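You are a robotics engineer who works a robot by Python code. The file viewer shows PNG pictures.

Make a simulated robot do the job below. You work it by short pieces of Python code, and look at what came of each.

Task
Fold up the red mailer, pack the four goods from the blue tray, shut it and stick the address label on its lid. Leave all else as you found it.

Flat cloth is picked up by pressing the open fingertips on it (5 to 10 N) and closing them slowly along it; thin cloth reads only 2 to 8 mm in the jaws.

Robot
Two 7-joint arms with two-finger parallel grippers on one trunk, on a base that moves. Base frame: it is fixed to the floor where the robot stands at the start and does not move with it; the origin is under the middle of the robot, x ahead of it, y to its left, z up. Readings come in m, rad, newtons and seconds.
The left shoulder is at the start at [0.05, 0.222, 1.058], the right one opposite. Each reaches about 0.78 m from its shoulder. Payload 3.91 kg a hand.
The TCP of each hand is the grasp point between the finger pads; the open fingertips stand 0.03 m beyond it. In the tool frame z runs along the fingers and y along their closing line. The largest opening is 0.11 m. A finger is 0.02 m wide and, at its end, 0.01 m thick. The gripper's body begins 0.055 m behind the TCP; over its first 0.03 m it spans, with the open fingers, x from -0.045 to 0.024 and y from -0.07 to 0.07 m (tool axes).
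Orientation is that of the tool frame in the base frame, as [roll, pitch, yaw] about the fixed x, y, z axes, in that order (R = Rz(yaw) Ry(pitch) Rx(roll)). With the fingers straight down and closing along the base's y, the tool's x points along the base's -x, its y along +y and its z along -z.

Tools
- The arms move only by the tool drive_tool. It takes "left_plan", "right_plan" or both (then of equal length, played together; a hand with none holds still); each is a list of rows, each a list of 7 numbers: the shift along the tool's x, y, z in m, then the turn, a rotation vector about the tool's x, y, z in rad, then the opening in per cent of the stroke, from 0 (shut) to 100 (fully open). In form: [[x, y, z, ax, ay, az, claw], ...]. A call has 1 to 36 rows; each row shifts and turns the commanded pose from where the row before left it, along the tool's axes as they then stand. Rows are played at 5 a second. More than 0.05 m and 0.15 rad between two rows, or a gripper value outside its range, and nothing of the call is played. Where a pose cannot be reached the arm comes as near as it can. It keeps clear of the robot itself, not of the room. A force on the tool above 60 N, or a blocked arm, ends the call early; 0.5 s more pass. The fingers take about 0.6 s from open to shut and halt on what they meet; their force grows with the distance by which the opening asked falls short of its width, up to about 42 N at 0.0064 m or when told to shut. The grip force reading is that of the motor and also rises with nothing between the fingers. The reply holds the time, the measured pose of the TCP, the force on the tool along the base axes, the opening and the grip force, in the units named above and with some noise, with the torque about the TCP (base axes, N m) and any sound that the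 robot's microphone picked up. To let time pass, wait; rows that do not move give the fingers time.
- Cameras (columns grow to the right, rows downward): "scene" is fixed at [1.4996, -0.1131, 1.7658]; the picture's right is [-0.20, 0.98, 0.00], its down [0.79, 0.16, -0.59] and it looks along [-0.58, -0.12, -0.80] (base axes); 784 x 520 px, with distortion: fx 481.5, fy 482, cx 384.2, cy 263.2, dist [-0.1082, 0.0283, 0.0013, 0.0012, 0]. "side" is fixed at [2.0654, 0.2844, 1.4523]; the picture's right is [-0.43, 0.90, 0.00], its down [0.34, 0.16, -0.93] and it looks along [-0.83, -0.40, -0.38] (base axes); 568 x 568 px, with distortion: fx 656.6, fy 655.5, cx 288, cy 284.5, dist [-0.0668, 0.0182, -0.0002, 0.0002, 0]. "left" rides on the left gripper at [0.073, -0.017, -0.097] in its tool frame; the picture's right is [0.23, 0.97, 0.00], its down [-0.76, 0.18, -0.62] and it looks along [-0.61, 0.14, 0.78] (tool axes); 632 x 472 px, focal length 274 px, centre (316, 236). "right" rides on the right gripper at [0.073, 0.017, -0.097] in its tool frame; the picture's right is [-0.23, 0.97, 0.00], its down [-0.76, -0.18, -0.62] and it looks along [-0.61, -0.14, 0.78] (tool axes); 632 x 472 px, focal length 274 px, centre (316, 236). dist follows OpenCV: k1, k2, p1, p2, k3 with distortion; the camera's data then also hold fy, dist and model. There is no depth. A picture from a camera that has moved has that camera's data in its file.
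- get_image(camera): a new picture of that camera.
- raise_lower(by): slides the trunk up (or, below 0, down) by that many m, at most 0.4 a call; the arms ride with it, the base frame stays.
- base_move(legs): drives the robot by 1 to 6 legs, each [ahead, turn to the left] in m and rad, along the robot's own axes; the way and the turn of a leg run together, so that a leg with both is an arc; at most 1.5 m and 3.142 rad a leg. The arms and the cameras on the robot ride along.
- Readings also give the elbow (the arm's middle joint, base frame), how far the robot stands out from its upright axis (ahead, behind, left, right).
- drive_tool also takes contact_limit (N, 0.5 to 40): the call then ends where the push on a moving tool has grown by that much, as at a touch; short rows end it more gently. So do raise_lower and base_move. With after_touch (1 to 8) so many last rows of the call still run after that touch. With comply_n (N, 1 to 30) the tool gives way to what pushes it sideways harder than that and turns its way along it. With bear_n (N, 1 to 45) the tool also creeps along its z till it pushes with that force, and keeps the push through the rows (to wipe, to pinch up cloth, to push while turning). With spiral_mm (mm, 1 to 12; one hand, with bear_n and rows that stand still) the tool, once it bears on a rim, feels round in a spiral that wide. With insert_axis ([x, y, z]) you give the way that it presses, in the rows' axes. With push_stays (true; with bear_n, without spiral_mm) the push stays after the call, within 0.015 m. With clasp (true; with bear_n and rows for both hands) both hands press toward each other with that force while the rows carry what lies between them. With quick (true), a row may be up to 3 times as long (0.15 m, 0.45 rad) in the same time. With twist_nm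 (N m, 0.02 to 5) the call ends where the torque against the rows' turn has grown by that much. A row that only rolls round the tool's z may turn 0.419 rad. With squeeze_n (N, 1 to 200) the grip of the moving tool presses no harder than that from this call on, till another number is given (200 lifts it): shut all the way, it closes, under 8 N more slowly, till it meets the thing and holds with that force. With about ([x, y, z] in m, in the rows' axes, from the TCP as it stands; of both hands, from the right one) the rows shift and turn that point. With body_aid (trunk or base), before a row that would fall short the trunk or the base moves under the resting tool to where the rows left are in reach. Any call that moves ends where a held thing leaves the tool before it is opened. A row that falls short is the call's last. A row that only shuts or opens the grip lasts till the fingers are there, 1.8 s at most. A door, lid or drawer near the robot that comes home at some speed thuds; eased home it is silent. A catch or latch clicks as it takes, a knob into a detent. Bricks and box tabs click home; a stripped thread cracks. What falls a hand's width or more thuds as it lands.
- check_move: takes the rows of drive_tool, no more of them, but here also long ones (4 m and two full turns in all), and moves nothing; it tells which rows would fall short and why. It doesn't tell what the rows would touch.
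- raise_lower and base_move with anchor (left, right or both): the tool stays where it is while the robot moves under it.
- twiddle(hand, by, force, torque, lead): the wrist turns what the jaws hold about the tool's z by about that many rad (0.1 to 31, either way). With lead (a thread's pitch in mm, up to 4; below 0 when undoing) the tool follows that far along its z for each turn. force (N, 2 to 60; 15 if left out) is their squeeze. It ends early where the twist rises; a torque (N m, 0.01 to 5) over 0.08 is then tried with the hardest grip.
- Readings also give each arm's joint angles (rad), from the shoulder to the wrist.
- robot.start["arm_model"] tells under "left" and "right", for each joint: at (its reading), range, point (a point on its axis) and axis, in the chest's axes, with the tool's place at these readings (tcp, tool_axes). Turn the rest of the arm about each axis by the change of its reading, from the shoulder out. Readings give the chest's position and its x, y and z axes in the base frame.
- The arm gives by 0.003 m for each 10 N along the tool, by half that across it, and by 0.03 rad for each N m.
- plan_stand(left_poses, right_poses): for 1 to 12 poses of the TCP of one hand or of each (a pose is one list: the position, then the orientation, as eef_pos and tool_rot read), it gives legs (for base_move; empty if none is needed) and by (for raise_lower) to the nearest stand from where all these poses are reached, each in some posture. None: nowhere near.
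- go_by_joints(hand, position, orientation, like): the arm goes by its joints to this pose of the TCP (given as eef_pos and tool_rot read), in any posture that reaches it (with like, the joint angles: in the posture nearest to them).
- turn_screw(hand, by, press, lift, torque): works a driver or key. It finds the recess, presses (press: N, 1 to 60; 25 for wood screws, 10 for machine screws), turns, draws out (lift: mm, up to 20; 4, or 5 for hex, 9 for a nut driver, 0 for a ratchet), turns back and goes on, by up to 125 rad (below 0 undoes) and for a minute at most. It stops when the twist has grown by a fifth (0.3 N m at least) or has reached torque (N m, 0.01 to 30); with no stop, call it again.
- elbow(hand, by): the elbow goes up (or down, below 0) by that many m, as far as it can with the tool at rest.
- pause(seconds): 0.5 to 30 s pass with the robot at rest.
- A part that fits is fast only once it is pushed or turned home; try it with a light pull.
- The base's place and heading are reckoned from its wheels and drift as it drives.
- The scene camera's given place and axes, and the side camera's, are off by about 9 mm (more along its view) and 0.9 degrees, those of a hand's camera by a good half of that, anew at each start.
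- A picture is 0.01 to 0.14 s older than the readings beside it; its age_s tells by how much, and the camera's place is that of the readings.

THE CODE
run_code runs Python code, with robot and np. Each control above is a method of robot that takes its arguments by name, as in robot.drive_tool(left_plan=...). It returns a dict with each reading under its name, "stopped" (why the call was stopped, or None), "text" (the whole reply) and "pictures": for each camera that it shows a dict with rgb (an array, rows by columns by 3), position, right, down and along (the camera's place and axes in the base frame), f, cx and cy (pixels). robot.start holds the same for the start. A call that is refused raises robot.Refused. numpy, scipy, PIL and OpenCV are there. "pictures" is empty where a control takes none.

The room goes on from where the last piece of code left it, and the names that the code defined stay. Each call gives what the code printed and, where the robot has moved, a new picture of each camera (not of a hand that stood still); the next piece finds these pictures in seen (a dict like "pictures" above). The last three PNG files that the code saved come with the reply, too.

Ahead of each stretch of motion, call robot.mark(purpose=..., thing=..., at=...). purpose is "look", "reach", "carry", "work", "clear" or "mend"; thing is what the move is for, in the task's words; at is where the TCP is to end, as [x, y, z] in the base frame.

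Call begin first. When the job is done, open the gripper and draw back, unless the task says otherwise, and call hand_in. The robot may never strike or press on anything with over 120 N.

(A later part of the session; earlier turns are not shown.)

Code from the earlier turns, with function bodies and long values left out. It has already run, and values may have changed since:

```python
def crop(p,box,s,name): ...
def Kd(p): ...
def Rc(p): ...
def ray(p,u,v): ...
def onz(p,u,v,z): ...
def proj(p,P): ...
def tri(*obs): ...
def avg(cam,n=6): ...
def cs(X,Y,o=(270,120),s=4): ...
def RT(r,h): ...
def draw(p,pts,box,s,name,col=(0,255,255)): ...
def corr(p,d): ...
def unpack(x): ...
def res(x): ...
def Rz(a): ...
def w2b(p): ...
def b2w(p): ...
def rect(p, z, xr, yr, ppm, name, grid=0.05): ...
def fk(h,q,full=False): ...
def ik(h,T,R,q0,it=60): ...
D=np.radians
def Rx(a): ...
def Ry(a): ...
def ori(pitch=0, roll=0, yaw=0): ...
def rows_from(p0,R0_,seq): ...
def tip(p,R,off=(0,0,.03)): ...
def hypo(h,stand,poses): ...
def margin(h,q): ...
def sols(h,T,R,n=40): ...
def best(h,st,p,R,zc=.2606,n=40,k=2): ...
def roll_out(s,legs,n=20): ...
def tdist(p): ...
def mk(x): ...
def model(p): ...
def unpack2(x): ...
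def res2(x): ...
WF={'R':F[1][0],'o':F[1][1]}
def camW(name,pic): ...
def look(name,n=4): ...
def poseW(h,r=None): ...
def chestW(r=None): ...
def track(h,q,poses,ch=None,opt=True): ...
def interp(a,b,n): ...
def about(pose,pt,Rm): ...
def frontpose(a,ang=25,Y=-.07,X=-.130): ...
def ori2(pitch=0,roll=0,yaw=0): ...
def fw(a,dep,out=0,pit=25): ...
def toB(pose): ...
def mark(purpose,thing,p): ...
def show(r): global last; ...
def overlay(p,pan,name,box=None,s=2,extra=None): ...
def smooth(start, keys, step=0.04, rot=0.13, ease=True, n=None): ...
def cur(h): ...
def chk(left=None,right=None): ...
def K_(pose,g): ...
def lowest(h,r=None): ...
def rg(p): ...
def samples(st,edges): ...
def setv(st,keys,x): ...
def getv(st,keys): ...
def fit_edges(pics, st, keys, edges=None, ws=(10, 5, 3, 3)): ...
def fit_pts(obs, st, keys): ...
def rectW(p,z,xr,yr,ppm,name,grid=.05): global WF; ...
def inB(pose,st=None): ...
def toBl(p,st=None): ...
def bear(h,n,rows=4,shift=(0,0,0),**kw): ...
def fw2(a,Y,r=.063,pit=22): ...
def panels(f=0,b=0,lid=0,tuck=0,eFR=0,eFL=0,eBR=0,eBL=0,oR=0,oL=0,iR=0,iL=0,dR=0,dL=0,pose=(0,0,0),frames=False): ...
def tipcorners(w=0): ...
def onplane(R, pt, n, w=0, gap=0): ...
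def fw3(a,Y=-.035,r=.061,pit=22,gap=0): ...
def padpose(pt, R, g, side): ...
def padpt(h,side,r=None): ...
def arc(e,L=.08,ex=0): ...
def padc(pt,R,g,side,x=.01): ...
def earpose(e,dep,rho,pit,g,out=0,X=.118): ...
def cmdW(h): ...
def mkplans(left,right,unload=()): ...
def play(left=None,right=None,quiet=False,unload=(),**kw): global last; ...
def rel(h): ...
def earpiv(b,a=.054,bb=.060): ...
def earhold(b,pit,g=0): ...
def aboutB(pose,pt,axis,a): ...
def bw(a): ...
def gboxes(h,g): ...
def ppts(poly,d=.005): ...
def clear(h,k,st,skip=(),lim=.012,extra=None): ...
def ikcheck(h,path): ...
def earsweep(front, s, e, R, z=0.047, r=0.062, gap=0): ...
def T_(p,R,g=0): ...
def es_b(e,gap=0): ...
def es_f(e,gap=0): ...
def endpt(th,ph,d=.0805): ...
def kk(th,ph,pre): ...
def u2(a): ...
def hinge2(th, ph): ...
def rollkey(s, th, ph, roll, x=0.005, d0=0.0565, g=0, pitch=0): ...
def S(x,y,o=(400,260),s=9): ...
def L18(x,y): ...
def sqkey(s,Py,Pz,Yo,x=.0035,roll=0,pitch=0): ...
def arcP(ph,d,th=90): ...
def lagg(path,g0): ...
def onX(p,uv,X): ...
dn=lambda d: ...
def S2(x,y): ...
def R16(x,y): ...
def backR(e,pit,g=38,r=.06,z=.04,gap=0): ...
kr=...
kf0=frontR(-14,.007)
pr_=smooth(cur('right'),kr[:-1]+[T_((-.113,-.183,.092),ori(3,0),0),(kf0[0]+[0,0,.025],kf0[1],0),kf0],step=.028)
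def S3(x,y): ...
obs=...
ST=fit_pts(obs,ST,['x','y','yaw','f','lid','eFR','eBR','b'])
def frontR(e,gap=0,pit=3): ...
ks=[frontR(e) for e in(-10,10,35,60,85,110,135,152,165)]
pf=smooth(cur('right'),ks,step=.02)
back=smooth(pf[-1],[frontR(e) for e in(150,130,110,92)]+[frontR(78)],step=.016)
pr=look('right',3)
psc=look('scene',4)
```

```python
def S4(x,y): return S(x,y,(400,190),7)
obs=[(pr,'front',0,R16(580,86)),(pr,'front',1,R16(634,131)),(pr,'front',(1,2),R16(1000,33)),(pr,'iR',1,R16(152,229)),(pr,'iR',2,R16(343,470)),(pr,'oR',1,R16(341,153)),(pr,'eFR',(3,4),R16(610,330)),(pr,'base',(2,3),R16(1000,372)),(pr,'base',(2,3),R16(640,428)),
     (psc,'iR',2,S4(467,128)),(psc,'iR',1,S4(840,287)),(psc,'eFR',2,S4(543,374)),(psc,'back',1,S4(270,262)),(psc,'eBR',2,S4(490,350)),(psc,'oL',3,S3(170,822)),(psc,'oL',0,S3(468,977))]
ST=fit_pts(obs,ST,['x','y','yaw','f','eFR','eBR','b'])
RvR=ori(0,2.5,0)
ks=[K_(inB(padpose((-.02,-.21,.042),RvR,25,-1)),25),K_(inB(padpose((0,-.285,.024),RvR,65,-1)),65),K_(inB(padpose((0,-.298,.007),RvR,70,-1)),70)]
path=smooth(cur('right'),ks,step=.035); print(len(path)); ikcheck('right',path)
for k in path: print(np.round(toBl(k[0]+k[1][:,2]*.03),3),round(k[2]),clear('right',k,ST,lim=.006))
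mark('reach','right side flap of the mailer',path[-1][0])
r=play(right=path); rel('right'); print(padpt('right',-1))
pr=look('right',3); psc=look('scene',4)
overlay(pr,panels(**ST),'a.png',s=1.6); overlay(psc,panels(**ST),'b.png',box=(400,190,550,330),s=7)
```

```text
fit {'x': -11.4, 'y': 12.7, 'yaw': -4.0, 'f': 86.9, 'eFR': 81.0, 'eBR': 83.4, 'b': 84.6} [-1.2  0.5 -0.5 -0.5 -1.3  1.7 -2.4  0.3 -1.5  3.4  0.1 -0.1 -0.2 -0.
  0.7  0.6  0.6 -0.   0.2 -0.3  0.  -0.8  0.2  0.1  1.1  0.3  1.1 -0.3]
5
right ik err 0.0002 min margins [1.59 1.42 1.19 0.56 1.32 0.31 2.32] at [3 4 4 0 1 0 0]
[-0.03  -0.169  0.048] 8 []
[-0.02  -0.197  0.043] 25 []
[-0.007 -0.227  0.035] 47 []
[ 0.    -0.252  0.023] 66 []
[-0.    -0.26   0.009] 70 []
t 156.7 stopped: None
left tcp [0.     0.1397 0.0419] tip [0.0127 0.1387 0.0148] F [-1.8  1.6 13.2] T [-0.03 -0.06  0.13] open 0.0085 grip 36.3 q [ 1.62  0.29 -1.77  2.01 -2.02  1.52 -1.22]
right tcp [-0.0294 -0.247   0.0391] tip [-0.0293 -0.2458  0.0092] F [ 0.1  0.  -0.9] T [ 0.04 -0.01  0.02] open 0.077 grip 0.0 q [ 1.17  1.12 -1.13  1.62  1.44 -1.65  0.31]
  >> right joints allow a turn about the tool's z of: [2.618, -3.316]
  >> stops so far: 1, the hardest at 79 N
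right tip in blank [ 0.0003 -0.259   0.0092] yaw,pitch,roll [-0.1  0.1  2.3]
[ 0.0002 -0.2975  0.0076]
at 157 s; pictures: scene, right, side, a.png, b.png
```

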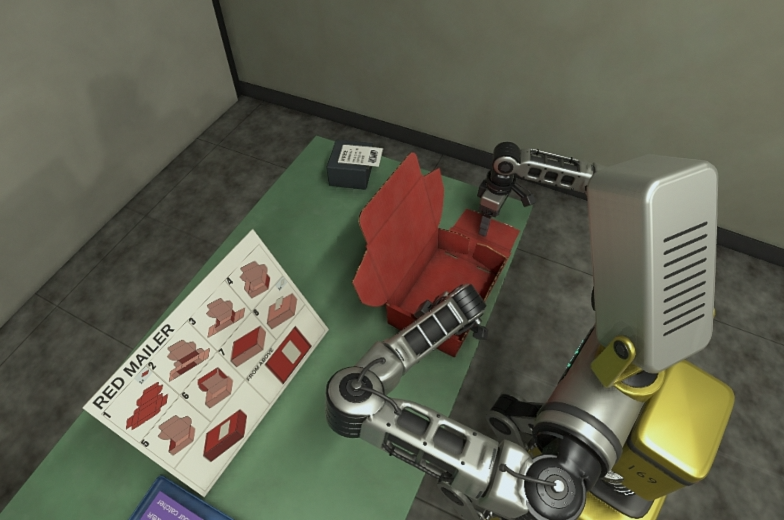

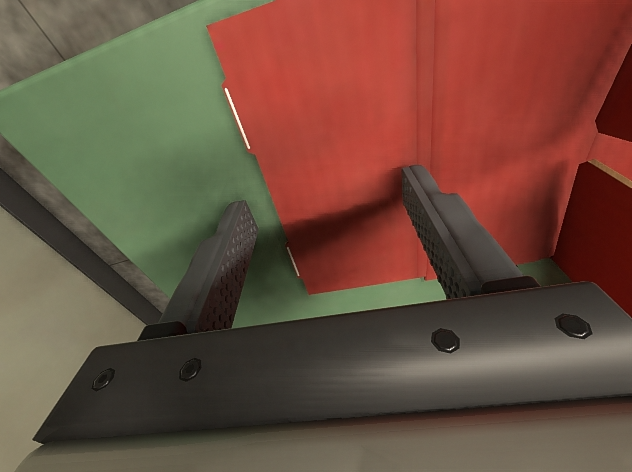

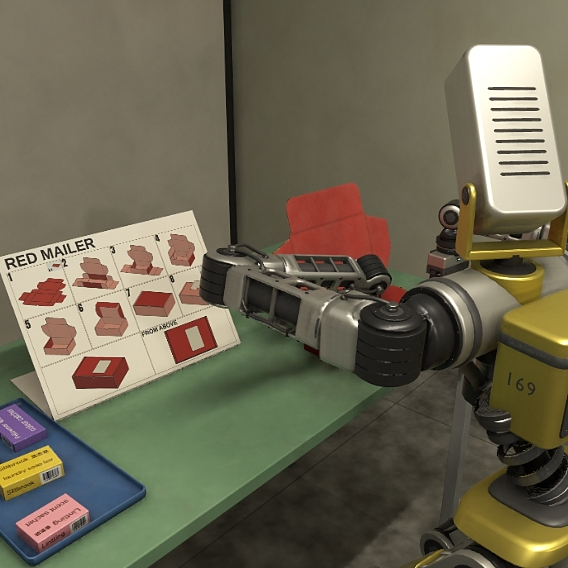

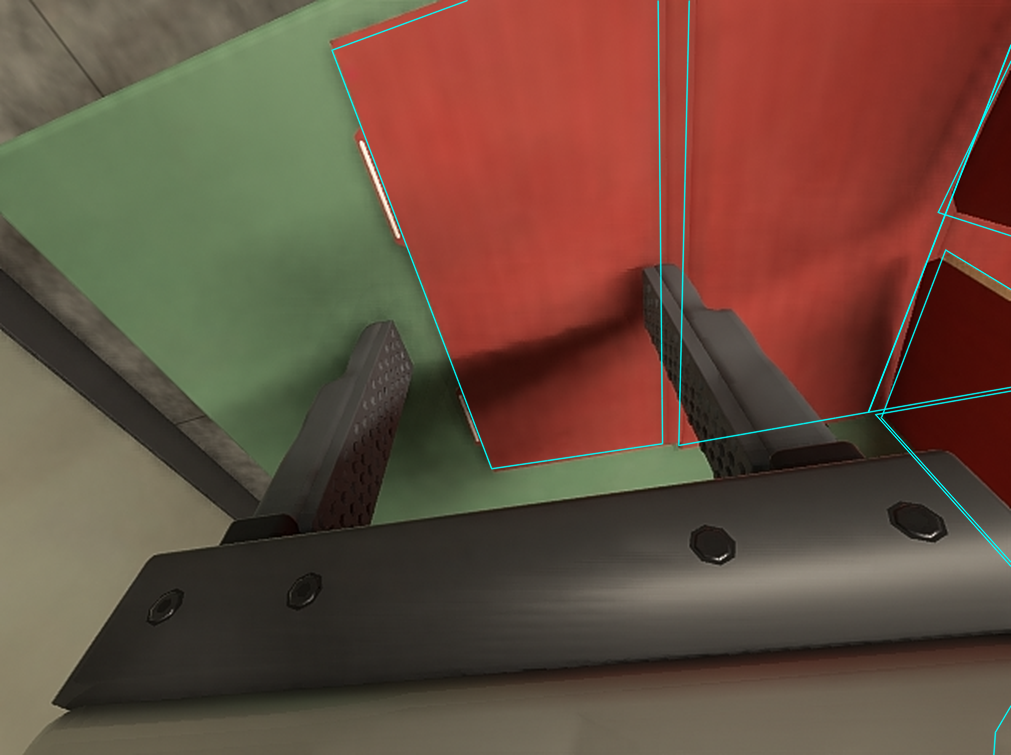

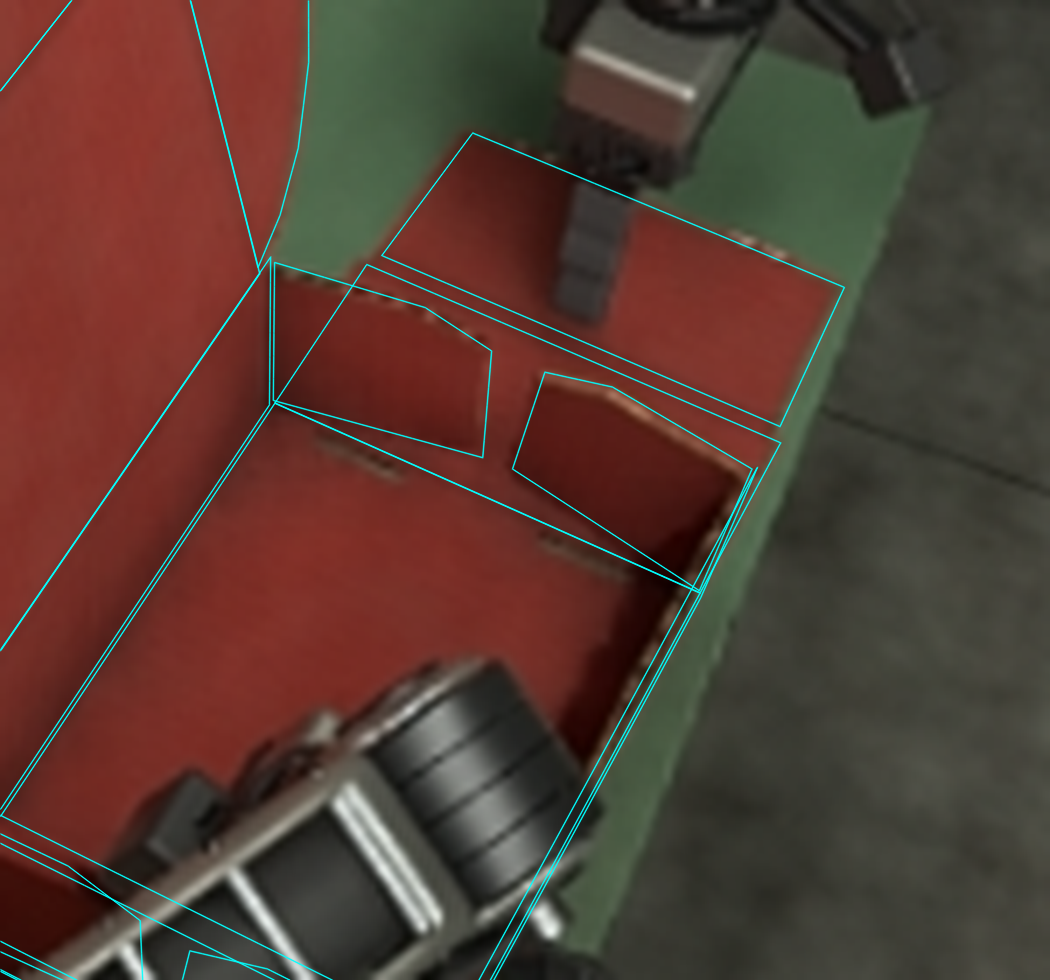

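```python
yb=Rz(D(ST['pose'][2]))@np.array([0,1,0.])
k1=K_(inB(padpose((0,-.2965,.003),RvR,70,-1)),70); k2=K_(inB(padpose((0,-.296,-.003),RvR,70,-1)),70)
r=play(right=[k1,k2],contact_limit=2.5); print(padpt('right',-1))
p,R,g=cur('right')
mark('work','right side flap of the mailer',p+yb*.008)
r=play(right=[(p+yb*d,R,g) for d in (.003,.006,.008,.010,.012)],contact_limit=4.5)
P0=padpt('right',-1); print(P0)
pr=look('right',2); crop(pr,(170,130,330,300),6,'a.png')
```

```text
t 157.9 stopped: stopped in row 2 (right hand): the force on the tool changed by as much as was asked; the commanded pose now lies on the row's line, as far along as the tool got
left tcp [-0.0001  0.1401  0.0419] tip [0.0126 0.1391 0.0148] F [-0.3 -0.1 -0.5] T [-0.04 -0.02 -0.04] open 0.0085 grip 36.1 q [ 1.62  0.29 -1.77  2.02 -2.02  1.52 -1.22]
right tcp [-0.0312 -0.2453  0.0317] tip [-0.0312 -0.2443  0.0018] F [ 0.1 -0.7  1.7] T [-0.09  0.04  0.  ] open 0.077 grip 0.1 q [ 1.15  1.12 -1.13  1.63  1.43 -1.63  0.32]
  >> right joints allow a turn about the tool's z of: [2.618, -3.316]
  >> stops so far: 1, the hardest at 79 N
  >> stopped in row 2 (right hand): the force on the tool changed by as much as was asked; the commanded pose now lies on the row's line, as far along as the tool got
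[-0.0019 -0.2962  0.0005]
t 159.2 stopped: stopped in row 4 (right hand): the force on the tool changed by as much as was asked; the commanded pose now lies on the row's line, as far along as the tool got
left tcp [-0.      0.1399  0.0419] tip [0.0127 0.1389 0.0148] F [ 0.7 -0.4  0. ] T [-0.02 -0.06  0.03] open 0.0085 grip 36.1 q [ 1.62  0.29 -1.77  2.01 -2.02  1.52 -1.22]
right tcp [-0.0308 -0.2398  0.0327] tip [-0.0307 -0.2387  0.0028] F [1.  0.2 2.3] T [-0.08 -0.01 -0.02] open 0.0769 grip 0.0 q [ 1.15  1.12 -1.13  1.64  1.43 -1.63  0.33]
  >> right joints allow a turn about the tool's z of: [2.618, -3.316]
  >> stops so far: 1, the hardest at 79 N
  >> stopped in row 4 (right hand): the force on the tool changed by as much as was asked; the commanded pose now lies on the row's line, as far along as the tool got
[-0.0018 -0.2905  0.0014]
at 159 s; pictures: scene, right, side, a.png
```

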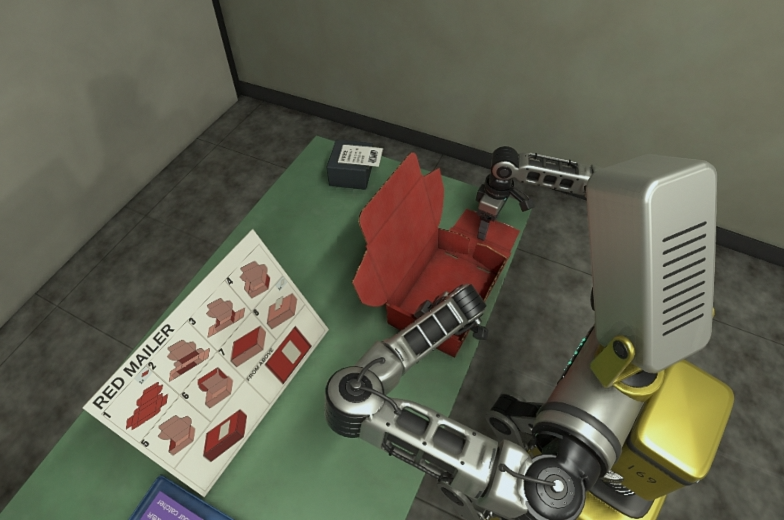

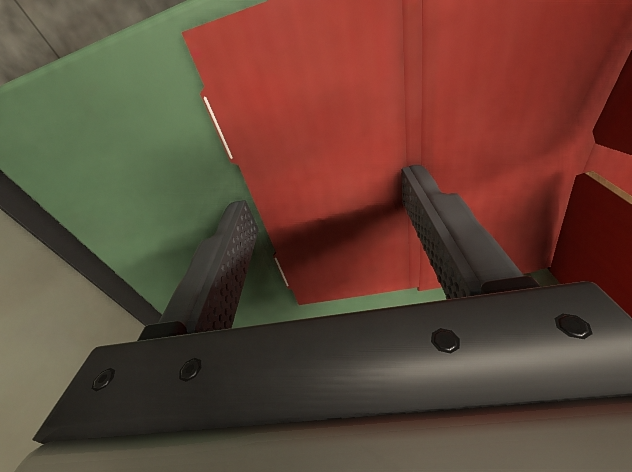

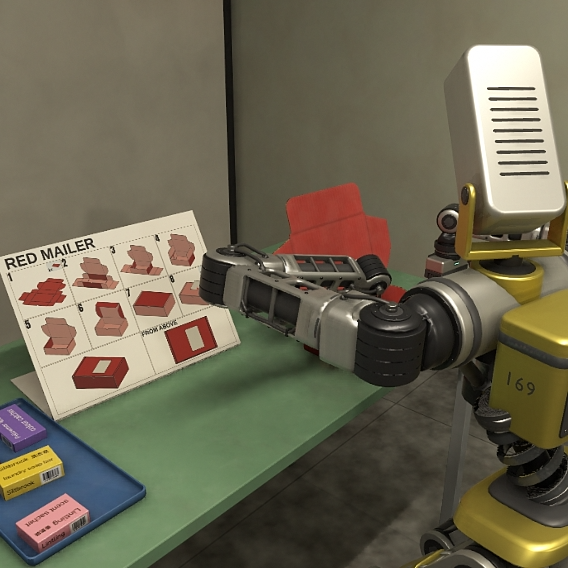

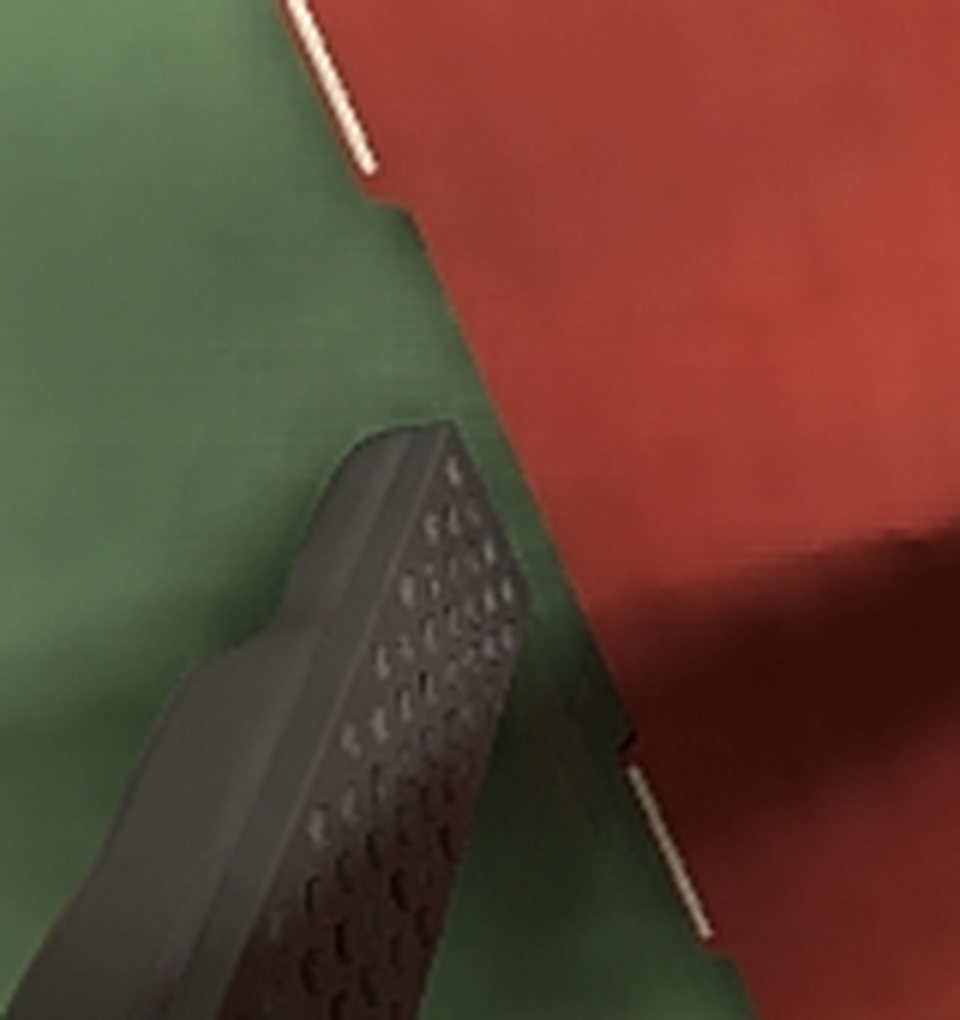

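```python
pL,RL,_=cur('left'); p,R,g=cur('right')
pathR=[(p+yb*d+[0,0,-.0005],R,g) for d in (.001,.004,.0065,.008)]
pathL=[(pL-[0,0,d],RL,0) for d in (.004,.008,.008,.008)]
r=play(left=pathL,right=pathR)
P0=padpt('right',-1); print(P0)
pr=look('right',2); crop(pr,(170,130,330,300),6,'a.png')
```

```text
t 160.2 stopped: None
left tcp [-0.      0.1399  0.0419] tip [0.0126 0.1388 0.0148] F [-0.2  3.6 17.1] T [ 0.11  0.28 -0.02] open 0.0085 grip 36.5 q [ 1.62  0.29 -1.77  2.01 -2.02  1.52 -1.23]
right tcp [-0.0297 -0.2354  0.0329] tip [-0.0296 -0.2344  0.003 ] F [ 0.2 -4.6  4.4] T [-0.05  0.03  0.12] open 0.0768 grip 0.5 q [ 1.15  1.11 -1.13  1.65  1.42 -1.63  0.35]
  >> left joints allow a turn about the tool's z of: [1.92, -4.538]
  >> right joints allow a turn about the tool's z of: [2.618, -3.316]
  >> stops so far: 1, the hardest at 79 N
[-0.0011 -0.2861  0.0017]
at 160 s; pictures: scene, right, side, a.png
```

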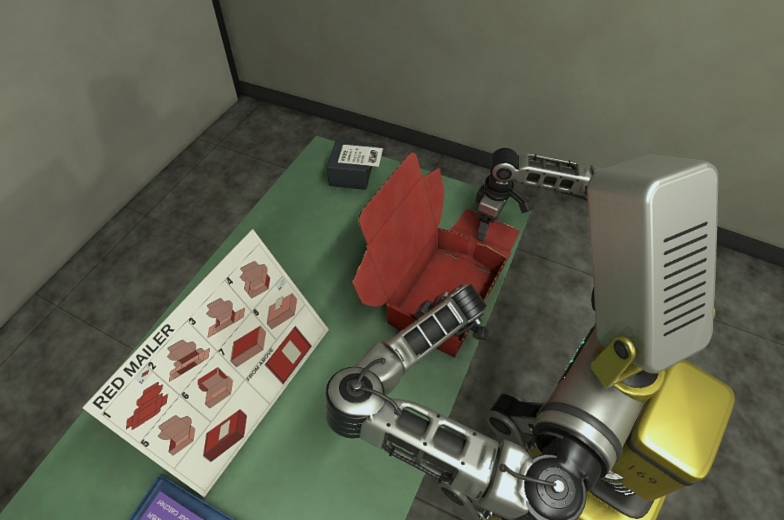

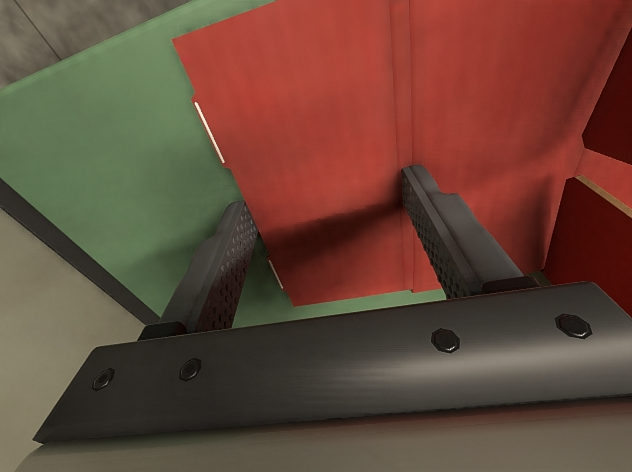

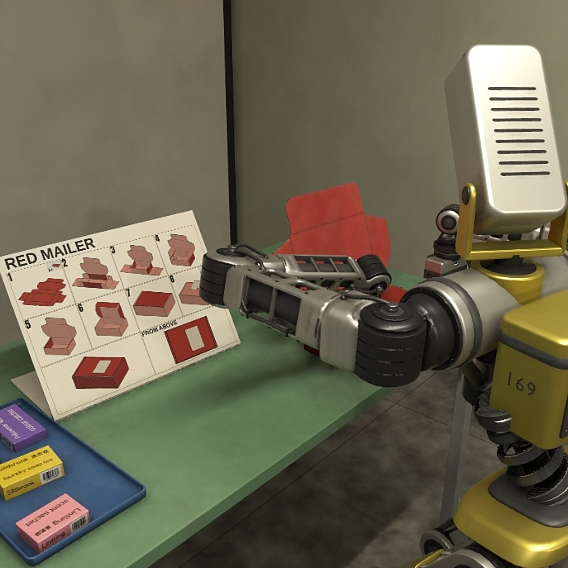

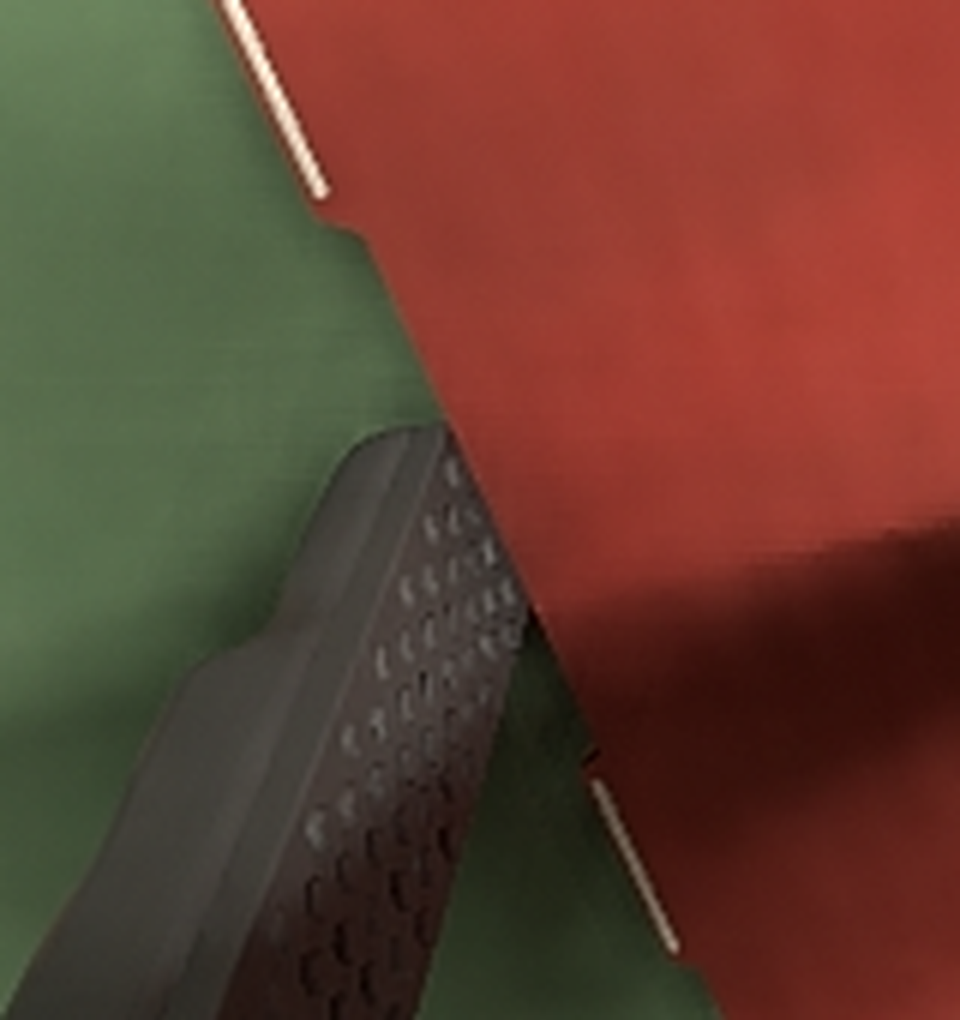

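```python
def kkR(th,ph,pre):
    e=endpt(th,ph)-endpt(0,0); return K_(inB(padpose(P0+[0,-(e[0]-pre),e[1]],RvR,70,-1)),70)
path=[kkR(0,1,.0005),kkR(0,2.5,.0005),kkR(0,5,.0005),kkR(0,9,.0005),kkR(.5,15,.0005),kkR(1.5,23,.0005),kkR(3,32,.0005)]
path2=[kkR(5,43,.001),kkR(7,55,.001),kkR(9,67,.001),kkR(10,77,.001),kkR(10,81,.001)]
hop=[K_(inB(padpose((0,-.243,.086),ori(0,4,0),70,-1)),70),K_(inB(padpose((0,-.273,.078),ori(0,9,0),55,-1)),55),T_((0,-.297,.07),ori(0,18,0),10),T_((0,-.300,.035),ori(0,25,0),0)]
ikcheck('right',path+path2+hop+[rollkey(-1,0,28,-38,0),rollkey(-1,25,85,-30,0),rollkey(-1,87,163,-4,0)])
mark('work','right side flap of the mailer',path2[-1][0])
r=play(right=path)
F=WF['R'].T@np.array(r['right_wrist_force']); print(padpt('right',-1),F)
if F[1]<-1.5:
    r=play(right=path2); print(padpt('right',-1)); pr=look('right',2); crop(pr,(0,0,632,472),1.4,'a.png')
    F=WF['R'].T@np.array(r['right_wrist_force'])
    if F[1]<-1.2:
        p3=smooth(cur('right'),hop,step=.025); mark('reach','right side flap of the mailer',p3[-1][0])
        r=play(right=p3); rel('right'); pr=look('right',3); ST.update(oR=0,iR=28); overlay(pr,panels(**ST),'b.png',s=1.6)
```

```text
right ik err 0.0001 min margins [1.24 1.27 0.97 0.67 0.68 0.33 2.17] at [18 18 12 18 16  9 18]
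t 162.0 stopped: None
left tcp [-0.      0.1399  0.0419] tip [0.0126 0.1388 0.0148] F [ 0.   4.  17.7] T [ 0.11  0.32 -0.1 ] open 0.0085 grip 36.3 q [ 1.62  0.29 -1.77  2.01 -2.02  1.52 -1.23]
right tcp [-0.0307 -0.2237  0.0799] tip [-0.0306 -0.2226  0.05  ] F [-1.  -7.1  1.6] T [-0.28  0.06  0.01] open 0.0775 grip 2.8 q [ 1.23  1.09 -1.08  1.68  1.47 -1.75  0.39]
  >> right joints allow a turn about the tool's z of: [2.618, -3.316]
  >> stops so far: 1, the hardest at 79 N
[-0.0027 -0.2747  0.0485] [-1.0113 -7.1377  1.6   ]
t 163.8 stopped: None
left tcp [-0.0001  0.14    0.0419] tip [0.0126 0.1391 0.0148] F [ 0.4  3.3 17.7] T [0.12 0.26 0.01] open 0.0085 grip 36.9 q [ 1.62  0.29 -1.77  2.01 -2.02  1.52 -1.22]
right tcp [-0.025  -0.1629  0.1259] tip [-0.025  -0.1611  0.096 ] F [0.3 0.6 0.8] T [ 0.05  0.02 -0.01] open 0.0769 grip 0.1 q [ 1.35  1.   -1.08  1.76  1.56 -1.86  0.59]
  >> right joints allow a turn about the tool's z of: [2.443, -3.491]
  >> stops so far: 1, the hardest at 79 N
[-0.0011 -0.2127  0.0937]
at 164 s; pictures: scene, right, side, a.png
```

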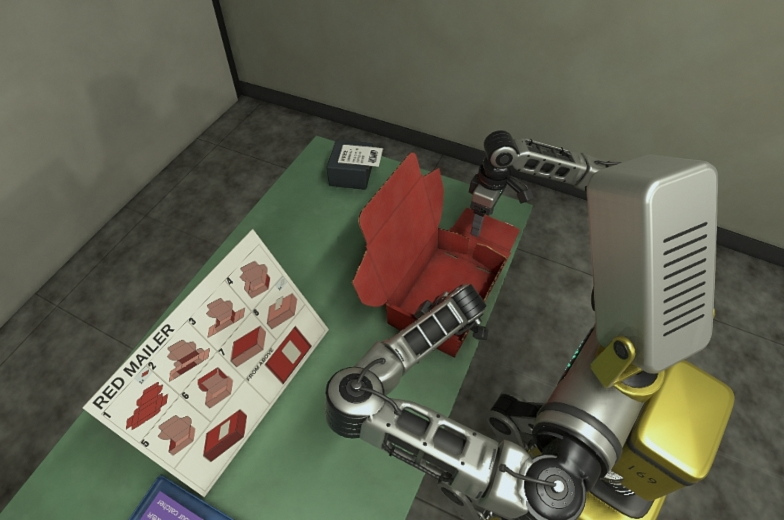

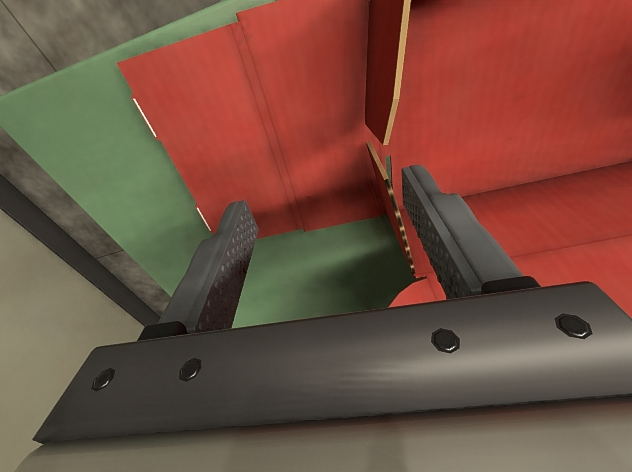

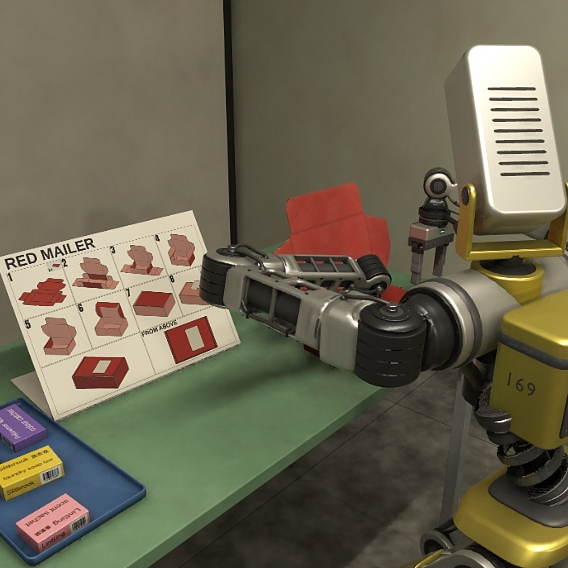

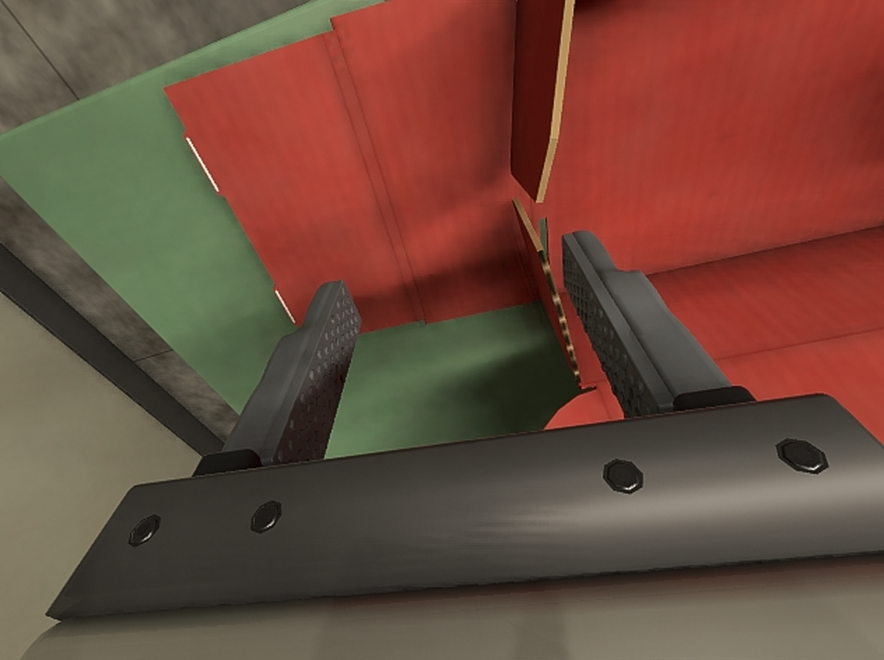

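```python
pr=look('right',4); psc=look('scene',4)
obs=[(pr,'iR',1,(117.5,63)),(pr,'iR',0,(236,22.5)),(pr,'oR',1,(236,13)),(pr,'oR',2,(303.5,231.5)),(pr,'iR',(2,3),(262,236.5)),(pr,'iR',(1,2),(162,141)),(pr,'iR',(1,2),(196,204)),(pr,'base',(2,3),(470,195)),(pr,'base',(2,3),(625,162)),(pr,'oR',(2,3),(380,217))]
st=fit_pts(obs,{**ST,'oR':2,'iR':10},['oR','iR'])
print([toBl(p) for p in panels(**st)['iR']])
st2=fit_edges([psc,pr],st,['oR','iR','y'],{'oR':[0,2],'iR':[0,1,2]})
print([toBl(p,st2) for p in panels(**st2)['iR']])
overlay(pr,panels(**st),'a.png',s=1.6); overlay(psc,panels(**st),'b.png',box=(420,180,550,300),s=8)
```

```text
fit {'oR': 3.0, 'iR': -1.6} [-1.  -2.6 -6.8 -1.4  2.3 -1.4  1.7 -0.4 -0.3  0.2  1.5 -0.4  0.3  3.5]
[array([-0.081 , -0.2129,  0.0055]), array([-0.0776, -0.2889,  0.0073]), array([ 0.0776, -0.2889,  0.0073]), array([ 0.081 , -0.2129,  0.0055])]
fit {'oR': 4.54, 'iR': -8.55, 'y': 8.01} n [28, 26] med 0.64
[array([-0.081 , -0.2127,  0.0074]), array([-0.0776, -0.2885,  0.0021]), array([ 0.0776, -0.2885,  0.0021]), array([ 0.081 , -0.2127,  0.0074])]
at 164 s; pictures: a.png, b.png
```

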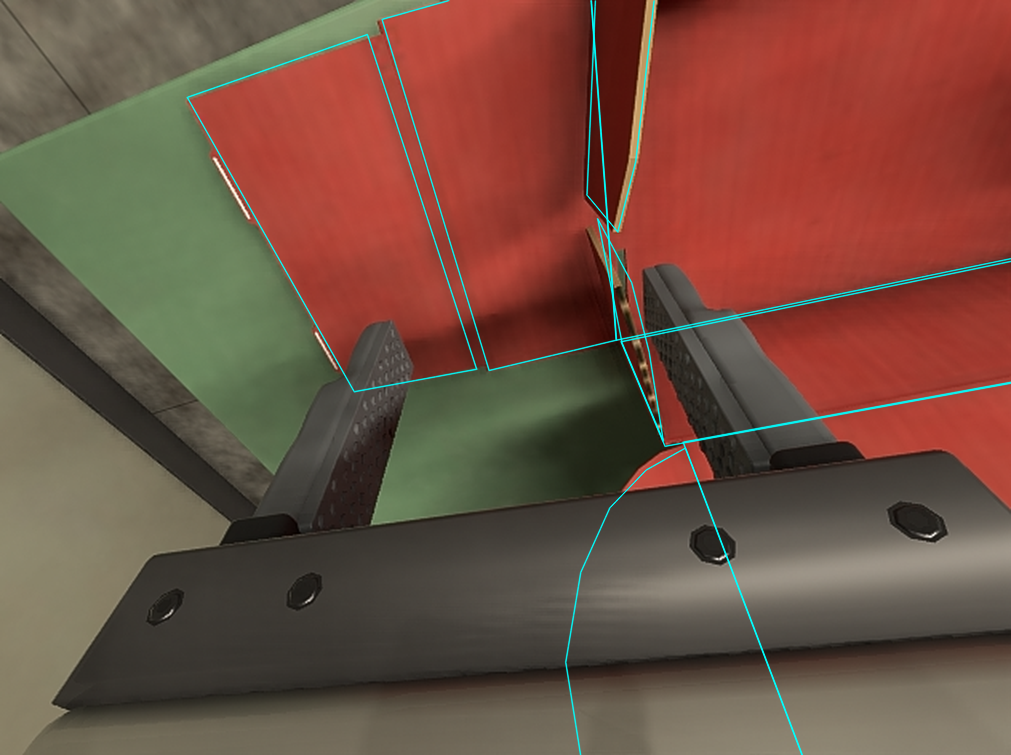

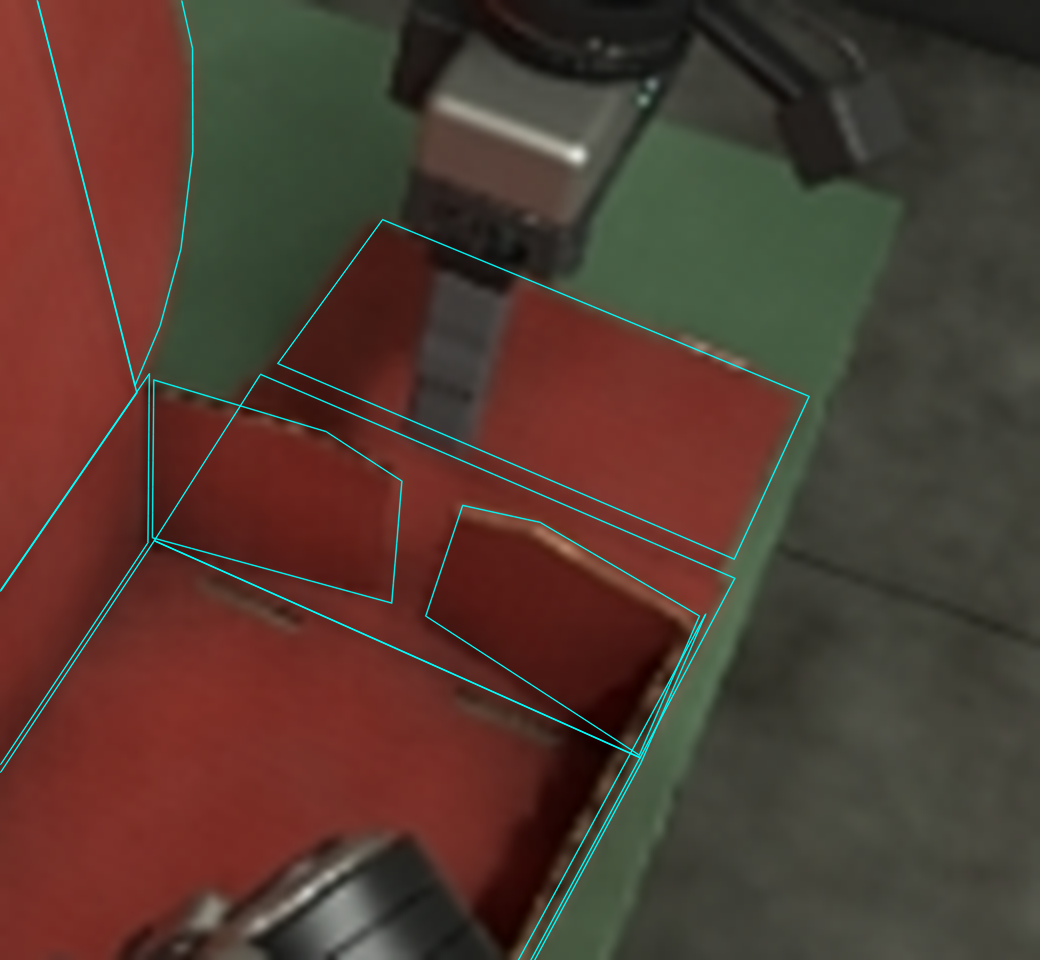

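```python
ST.update(oR=3,iR=-1.6)
RvR=ori(0,7,0)
ks=[K_(inB(padpose((0,-.27,.06),ori(0,5,0),70,-1)),70),K_(inB(padpose((0,-.295,.02),RvR,70,-1)),70),K_(inB(padpose((0,-.295,.0015),RvR,70,-1)),70)]
path=smooth(cur('right'),ks,step=.035); print(len(path))
mark('mend','right side flap of the mailer',path[-1][0])
r=play(right=path); print(padpt('right',-1),padpt('right',1))
pr=look('right',3); crop(pr,(170,0,460,320),3.3,'a.png'); overlay(pr,panels(**ST),'b.png',s=1.6)
```

```text
5
t 165.1 stopped: None
left tcp [-0.0001  0.14    0.0419] tip [0.0126 0.1391 0.0148] F [ 1.2  2.3 16.4] T [0.21 0.24 0.13] open 0.0085 grip 36.3 q [ 1.62  0.29 -1.77  2.01 -2.02  1.52 -1.22]
right tcp [-0.029  -0.2482  0.0355] tip [-0.0287 -0.2446  0.0058] F [-0.8  1.1  1.7] T [-0.06  0.03 -0.04] open 0.0768 grip 0.1 q [ 1.16  1.12 -1.13  1.57  1.52 -1.61  0.26]
  >> right joints allow a turn about the tool's z of: [2.618, -3.142]
  >> stops so far: 1, the hardest at 79 N
[ 0.0008 -0.296   0.0012] [ 0.0008 -0.2197  0.0103]
at 165 s; pictures: scene, right, side, a.png, b.png
```

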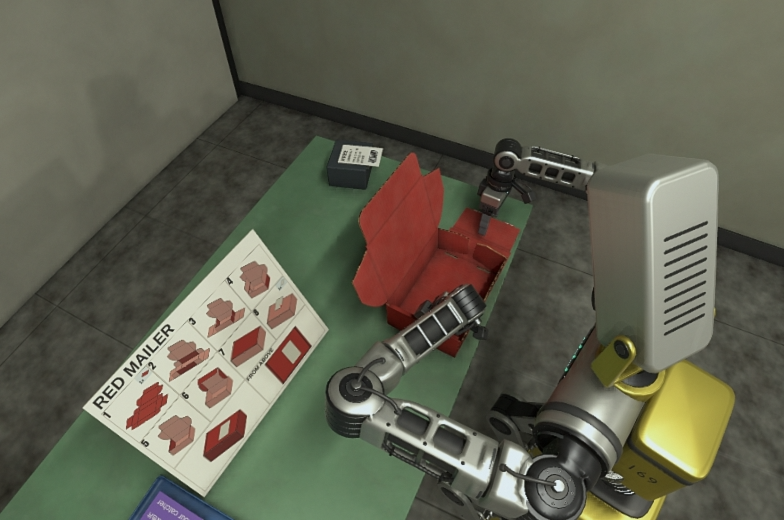

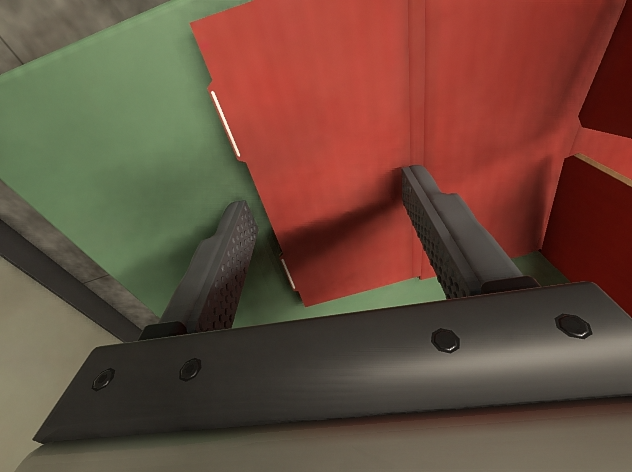

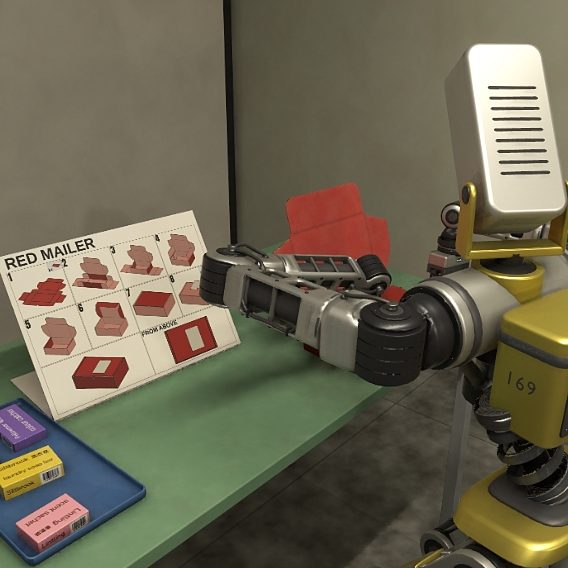

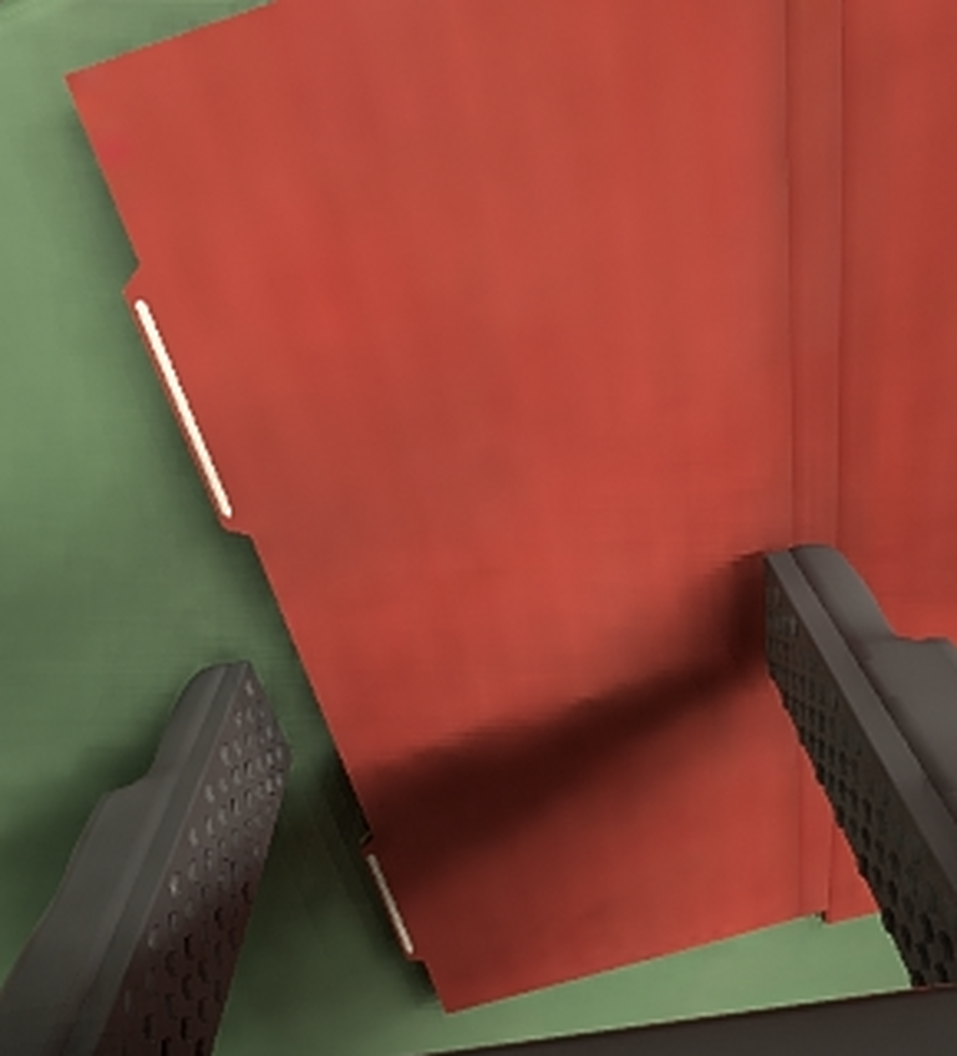

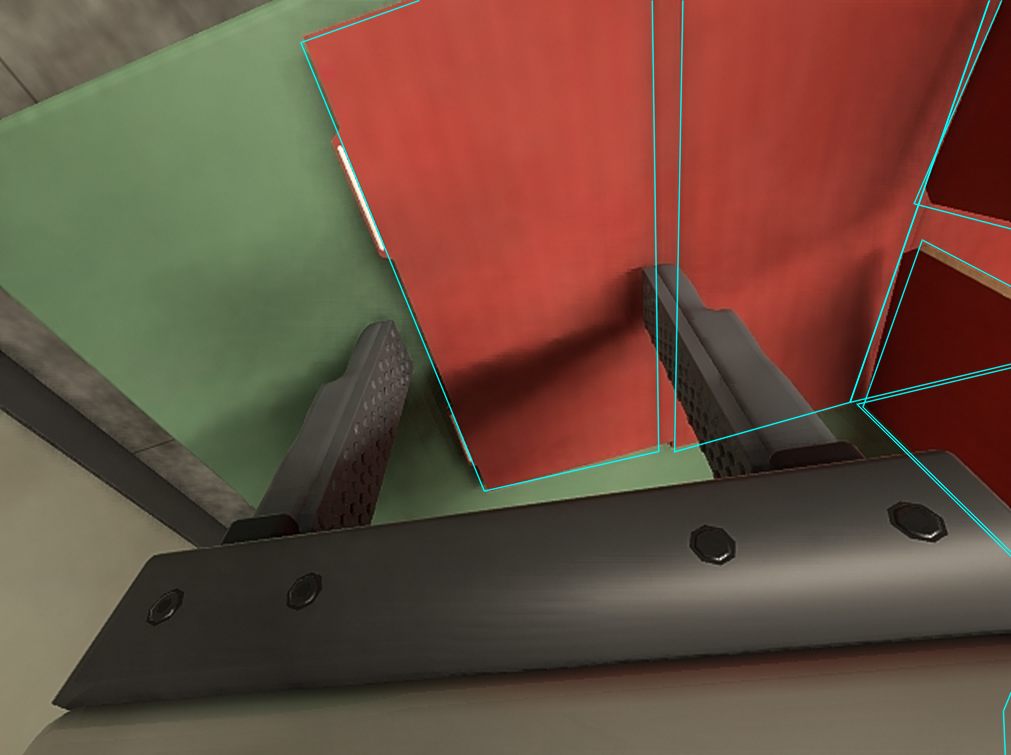

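```python
P0=np.array([0,-.2858,.0012])
def kkR(th,ph,pre):
    e=endpt(th,ph)-endpt(0,4.5); return K_(inB(padpose(P0+[0,-(e[0]-pre),e[1]],RvR,70,-1)),70)
path=[kkR(0,4.5,-.005),kkR(0,4.5,0),kkR(0,5,.003),kkR(0,8,.004),kkR(0,14,.004),kkR(1,22,.004),kkR(2.5,31,.004),kkR(4.5,42,.004),kkR(6.5,54,.004),kkR(8,66,.0035),kkR(9,76,.003),kkR(9,82,.003)]
mark('work','right side flap of the mailer',path[-1][0])
r=play(right=path); print(padpt('right',-1)); pr=look('right',2); crop(pr,(0,0,632,472),1.4,'a.png')
F=WF['R'].T@np.array(r['right_wrist_force'])
if F[1]<-1.2:
    hop=[K_(inB(padpose((0,-.243,.078),ori(0,8,0),70,-1)),70),K_(inB(padpose((0,-.272,.062),ori(0,11,0),62,-1)),62),T_((0,-.288,.06),ori(0,17,0),25),T_((0,-.301,.05),ori(0,22,0),5),T_((0,-.300,.03),ori(0,27,0),0)]
    p3=smooth(cur('right'),hop,step=.02); mark('reach','right side flap of the mailer',p3[-1][0])
    r=play(right=p3); rel('right'); pr=look('right',3); ST.update(oR=0,iR=28); overlay(pr,panels(**ST),'b.png',s=1.6)
```

```text
t 167.9 stopped: None
left tcp [-0.0001  0.1401  0.0419] tip [0.0125 0.1391 0.0147] F [ 0.4  3.4 17.2] T [ 0.11  0.28 -0.05] open 0.0085 grip 36.3 q [ 1.62  0.29 -1.77  2.01 -2.02  1.52 -1.22]
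right tcp [-0.0249 -0.1644  0.1235] tip [-0.0247 -0.1609  0.0937] F [ 0.1 -1.6  0.5] T [-0.09  0.   -0.01] open 0.0771 grip 0.8 q [ 1.32  1.01 -1.06  1.74  1.59 -1.83  0.56]
  >> right joints allow a turn about the tool's z of: [2.443, -3.491]
  >> stops so far: 1, the hardest at 79 N
[-0.0012 -0.2124  0.0893]
t 170.3 stopped: None
left tcp [-0.0001  0.1401  0.0419] tip [0.0125 0.1391 0.0147] F [-0.6  3.6 17.2] T [ 0.12  0.26 -0.09] open 0.0085 grip 36.6 q [ 1.62  0.29 -1.78  2.01 -2.03  1.52 -1.22]
right tcp [-0.0323 -0.3006  0.0544] tip [-0.0314 -0.2868  0.0278] F [-0.6  1.1 -1.4] T [ 0.01 -0.03  0.02] open 0.0 grip 32.5 q [ 1.14  1.1  -1.01  1.15  1.8  -1.71 -0.13]
  >> right joints allow a turn about the tool's z of: [3.142, -2.793]
  >> stops so far: 1, the hardest at 79 N
right tip in blank [ 0.0011 -0.3001  0.0278] yaw,pitch,roll [ 0.5  0.2 27.5]
at 170 s; pictures: scene, right, side, a.png, b.png
```

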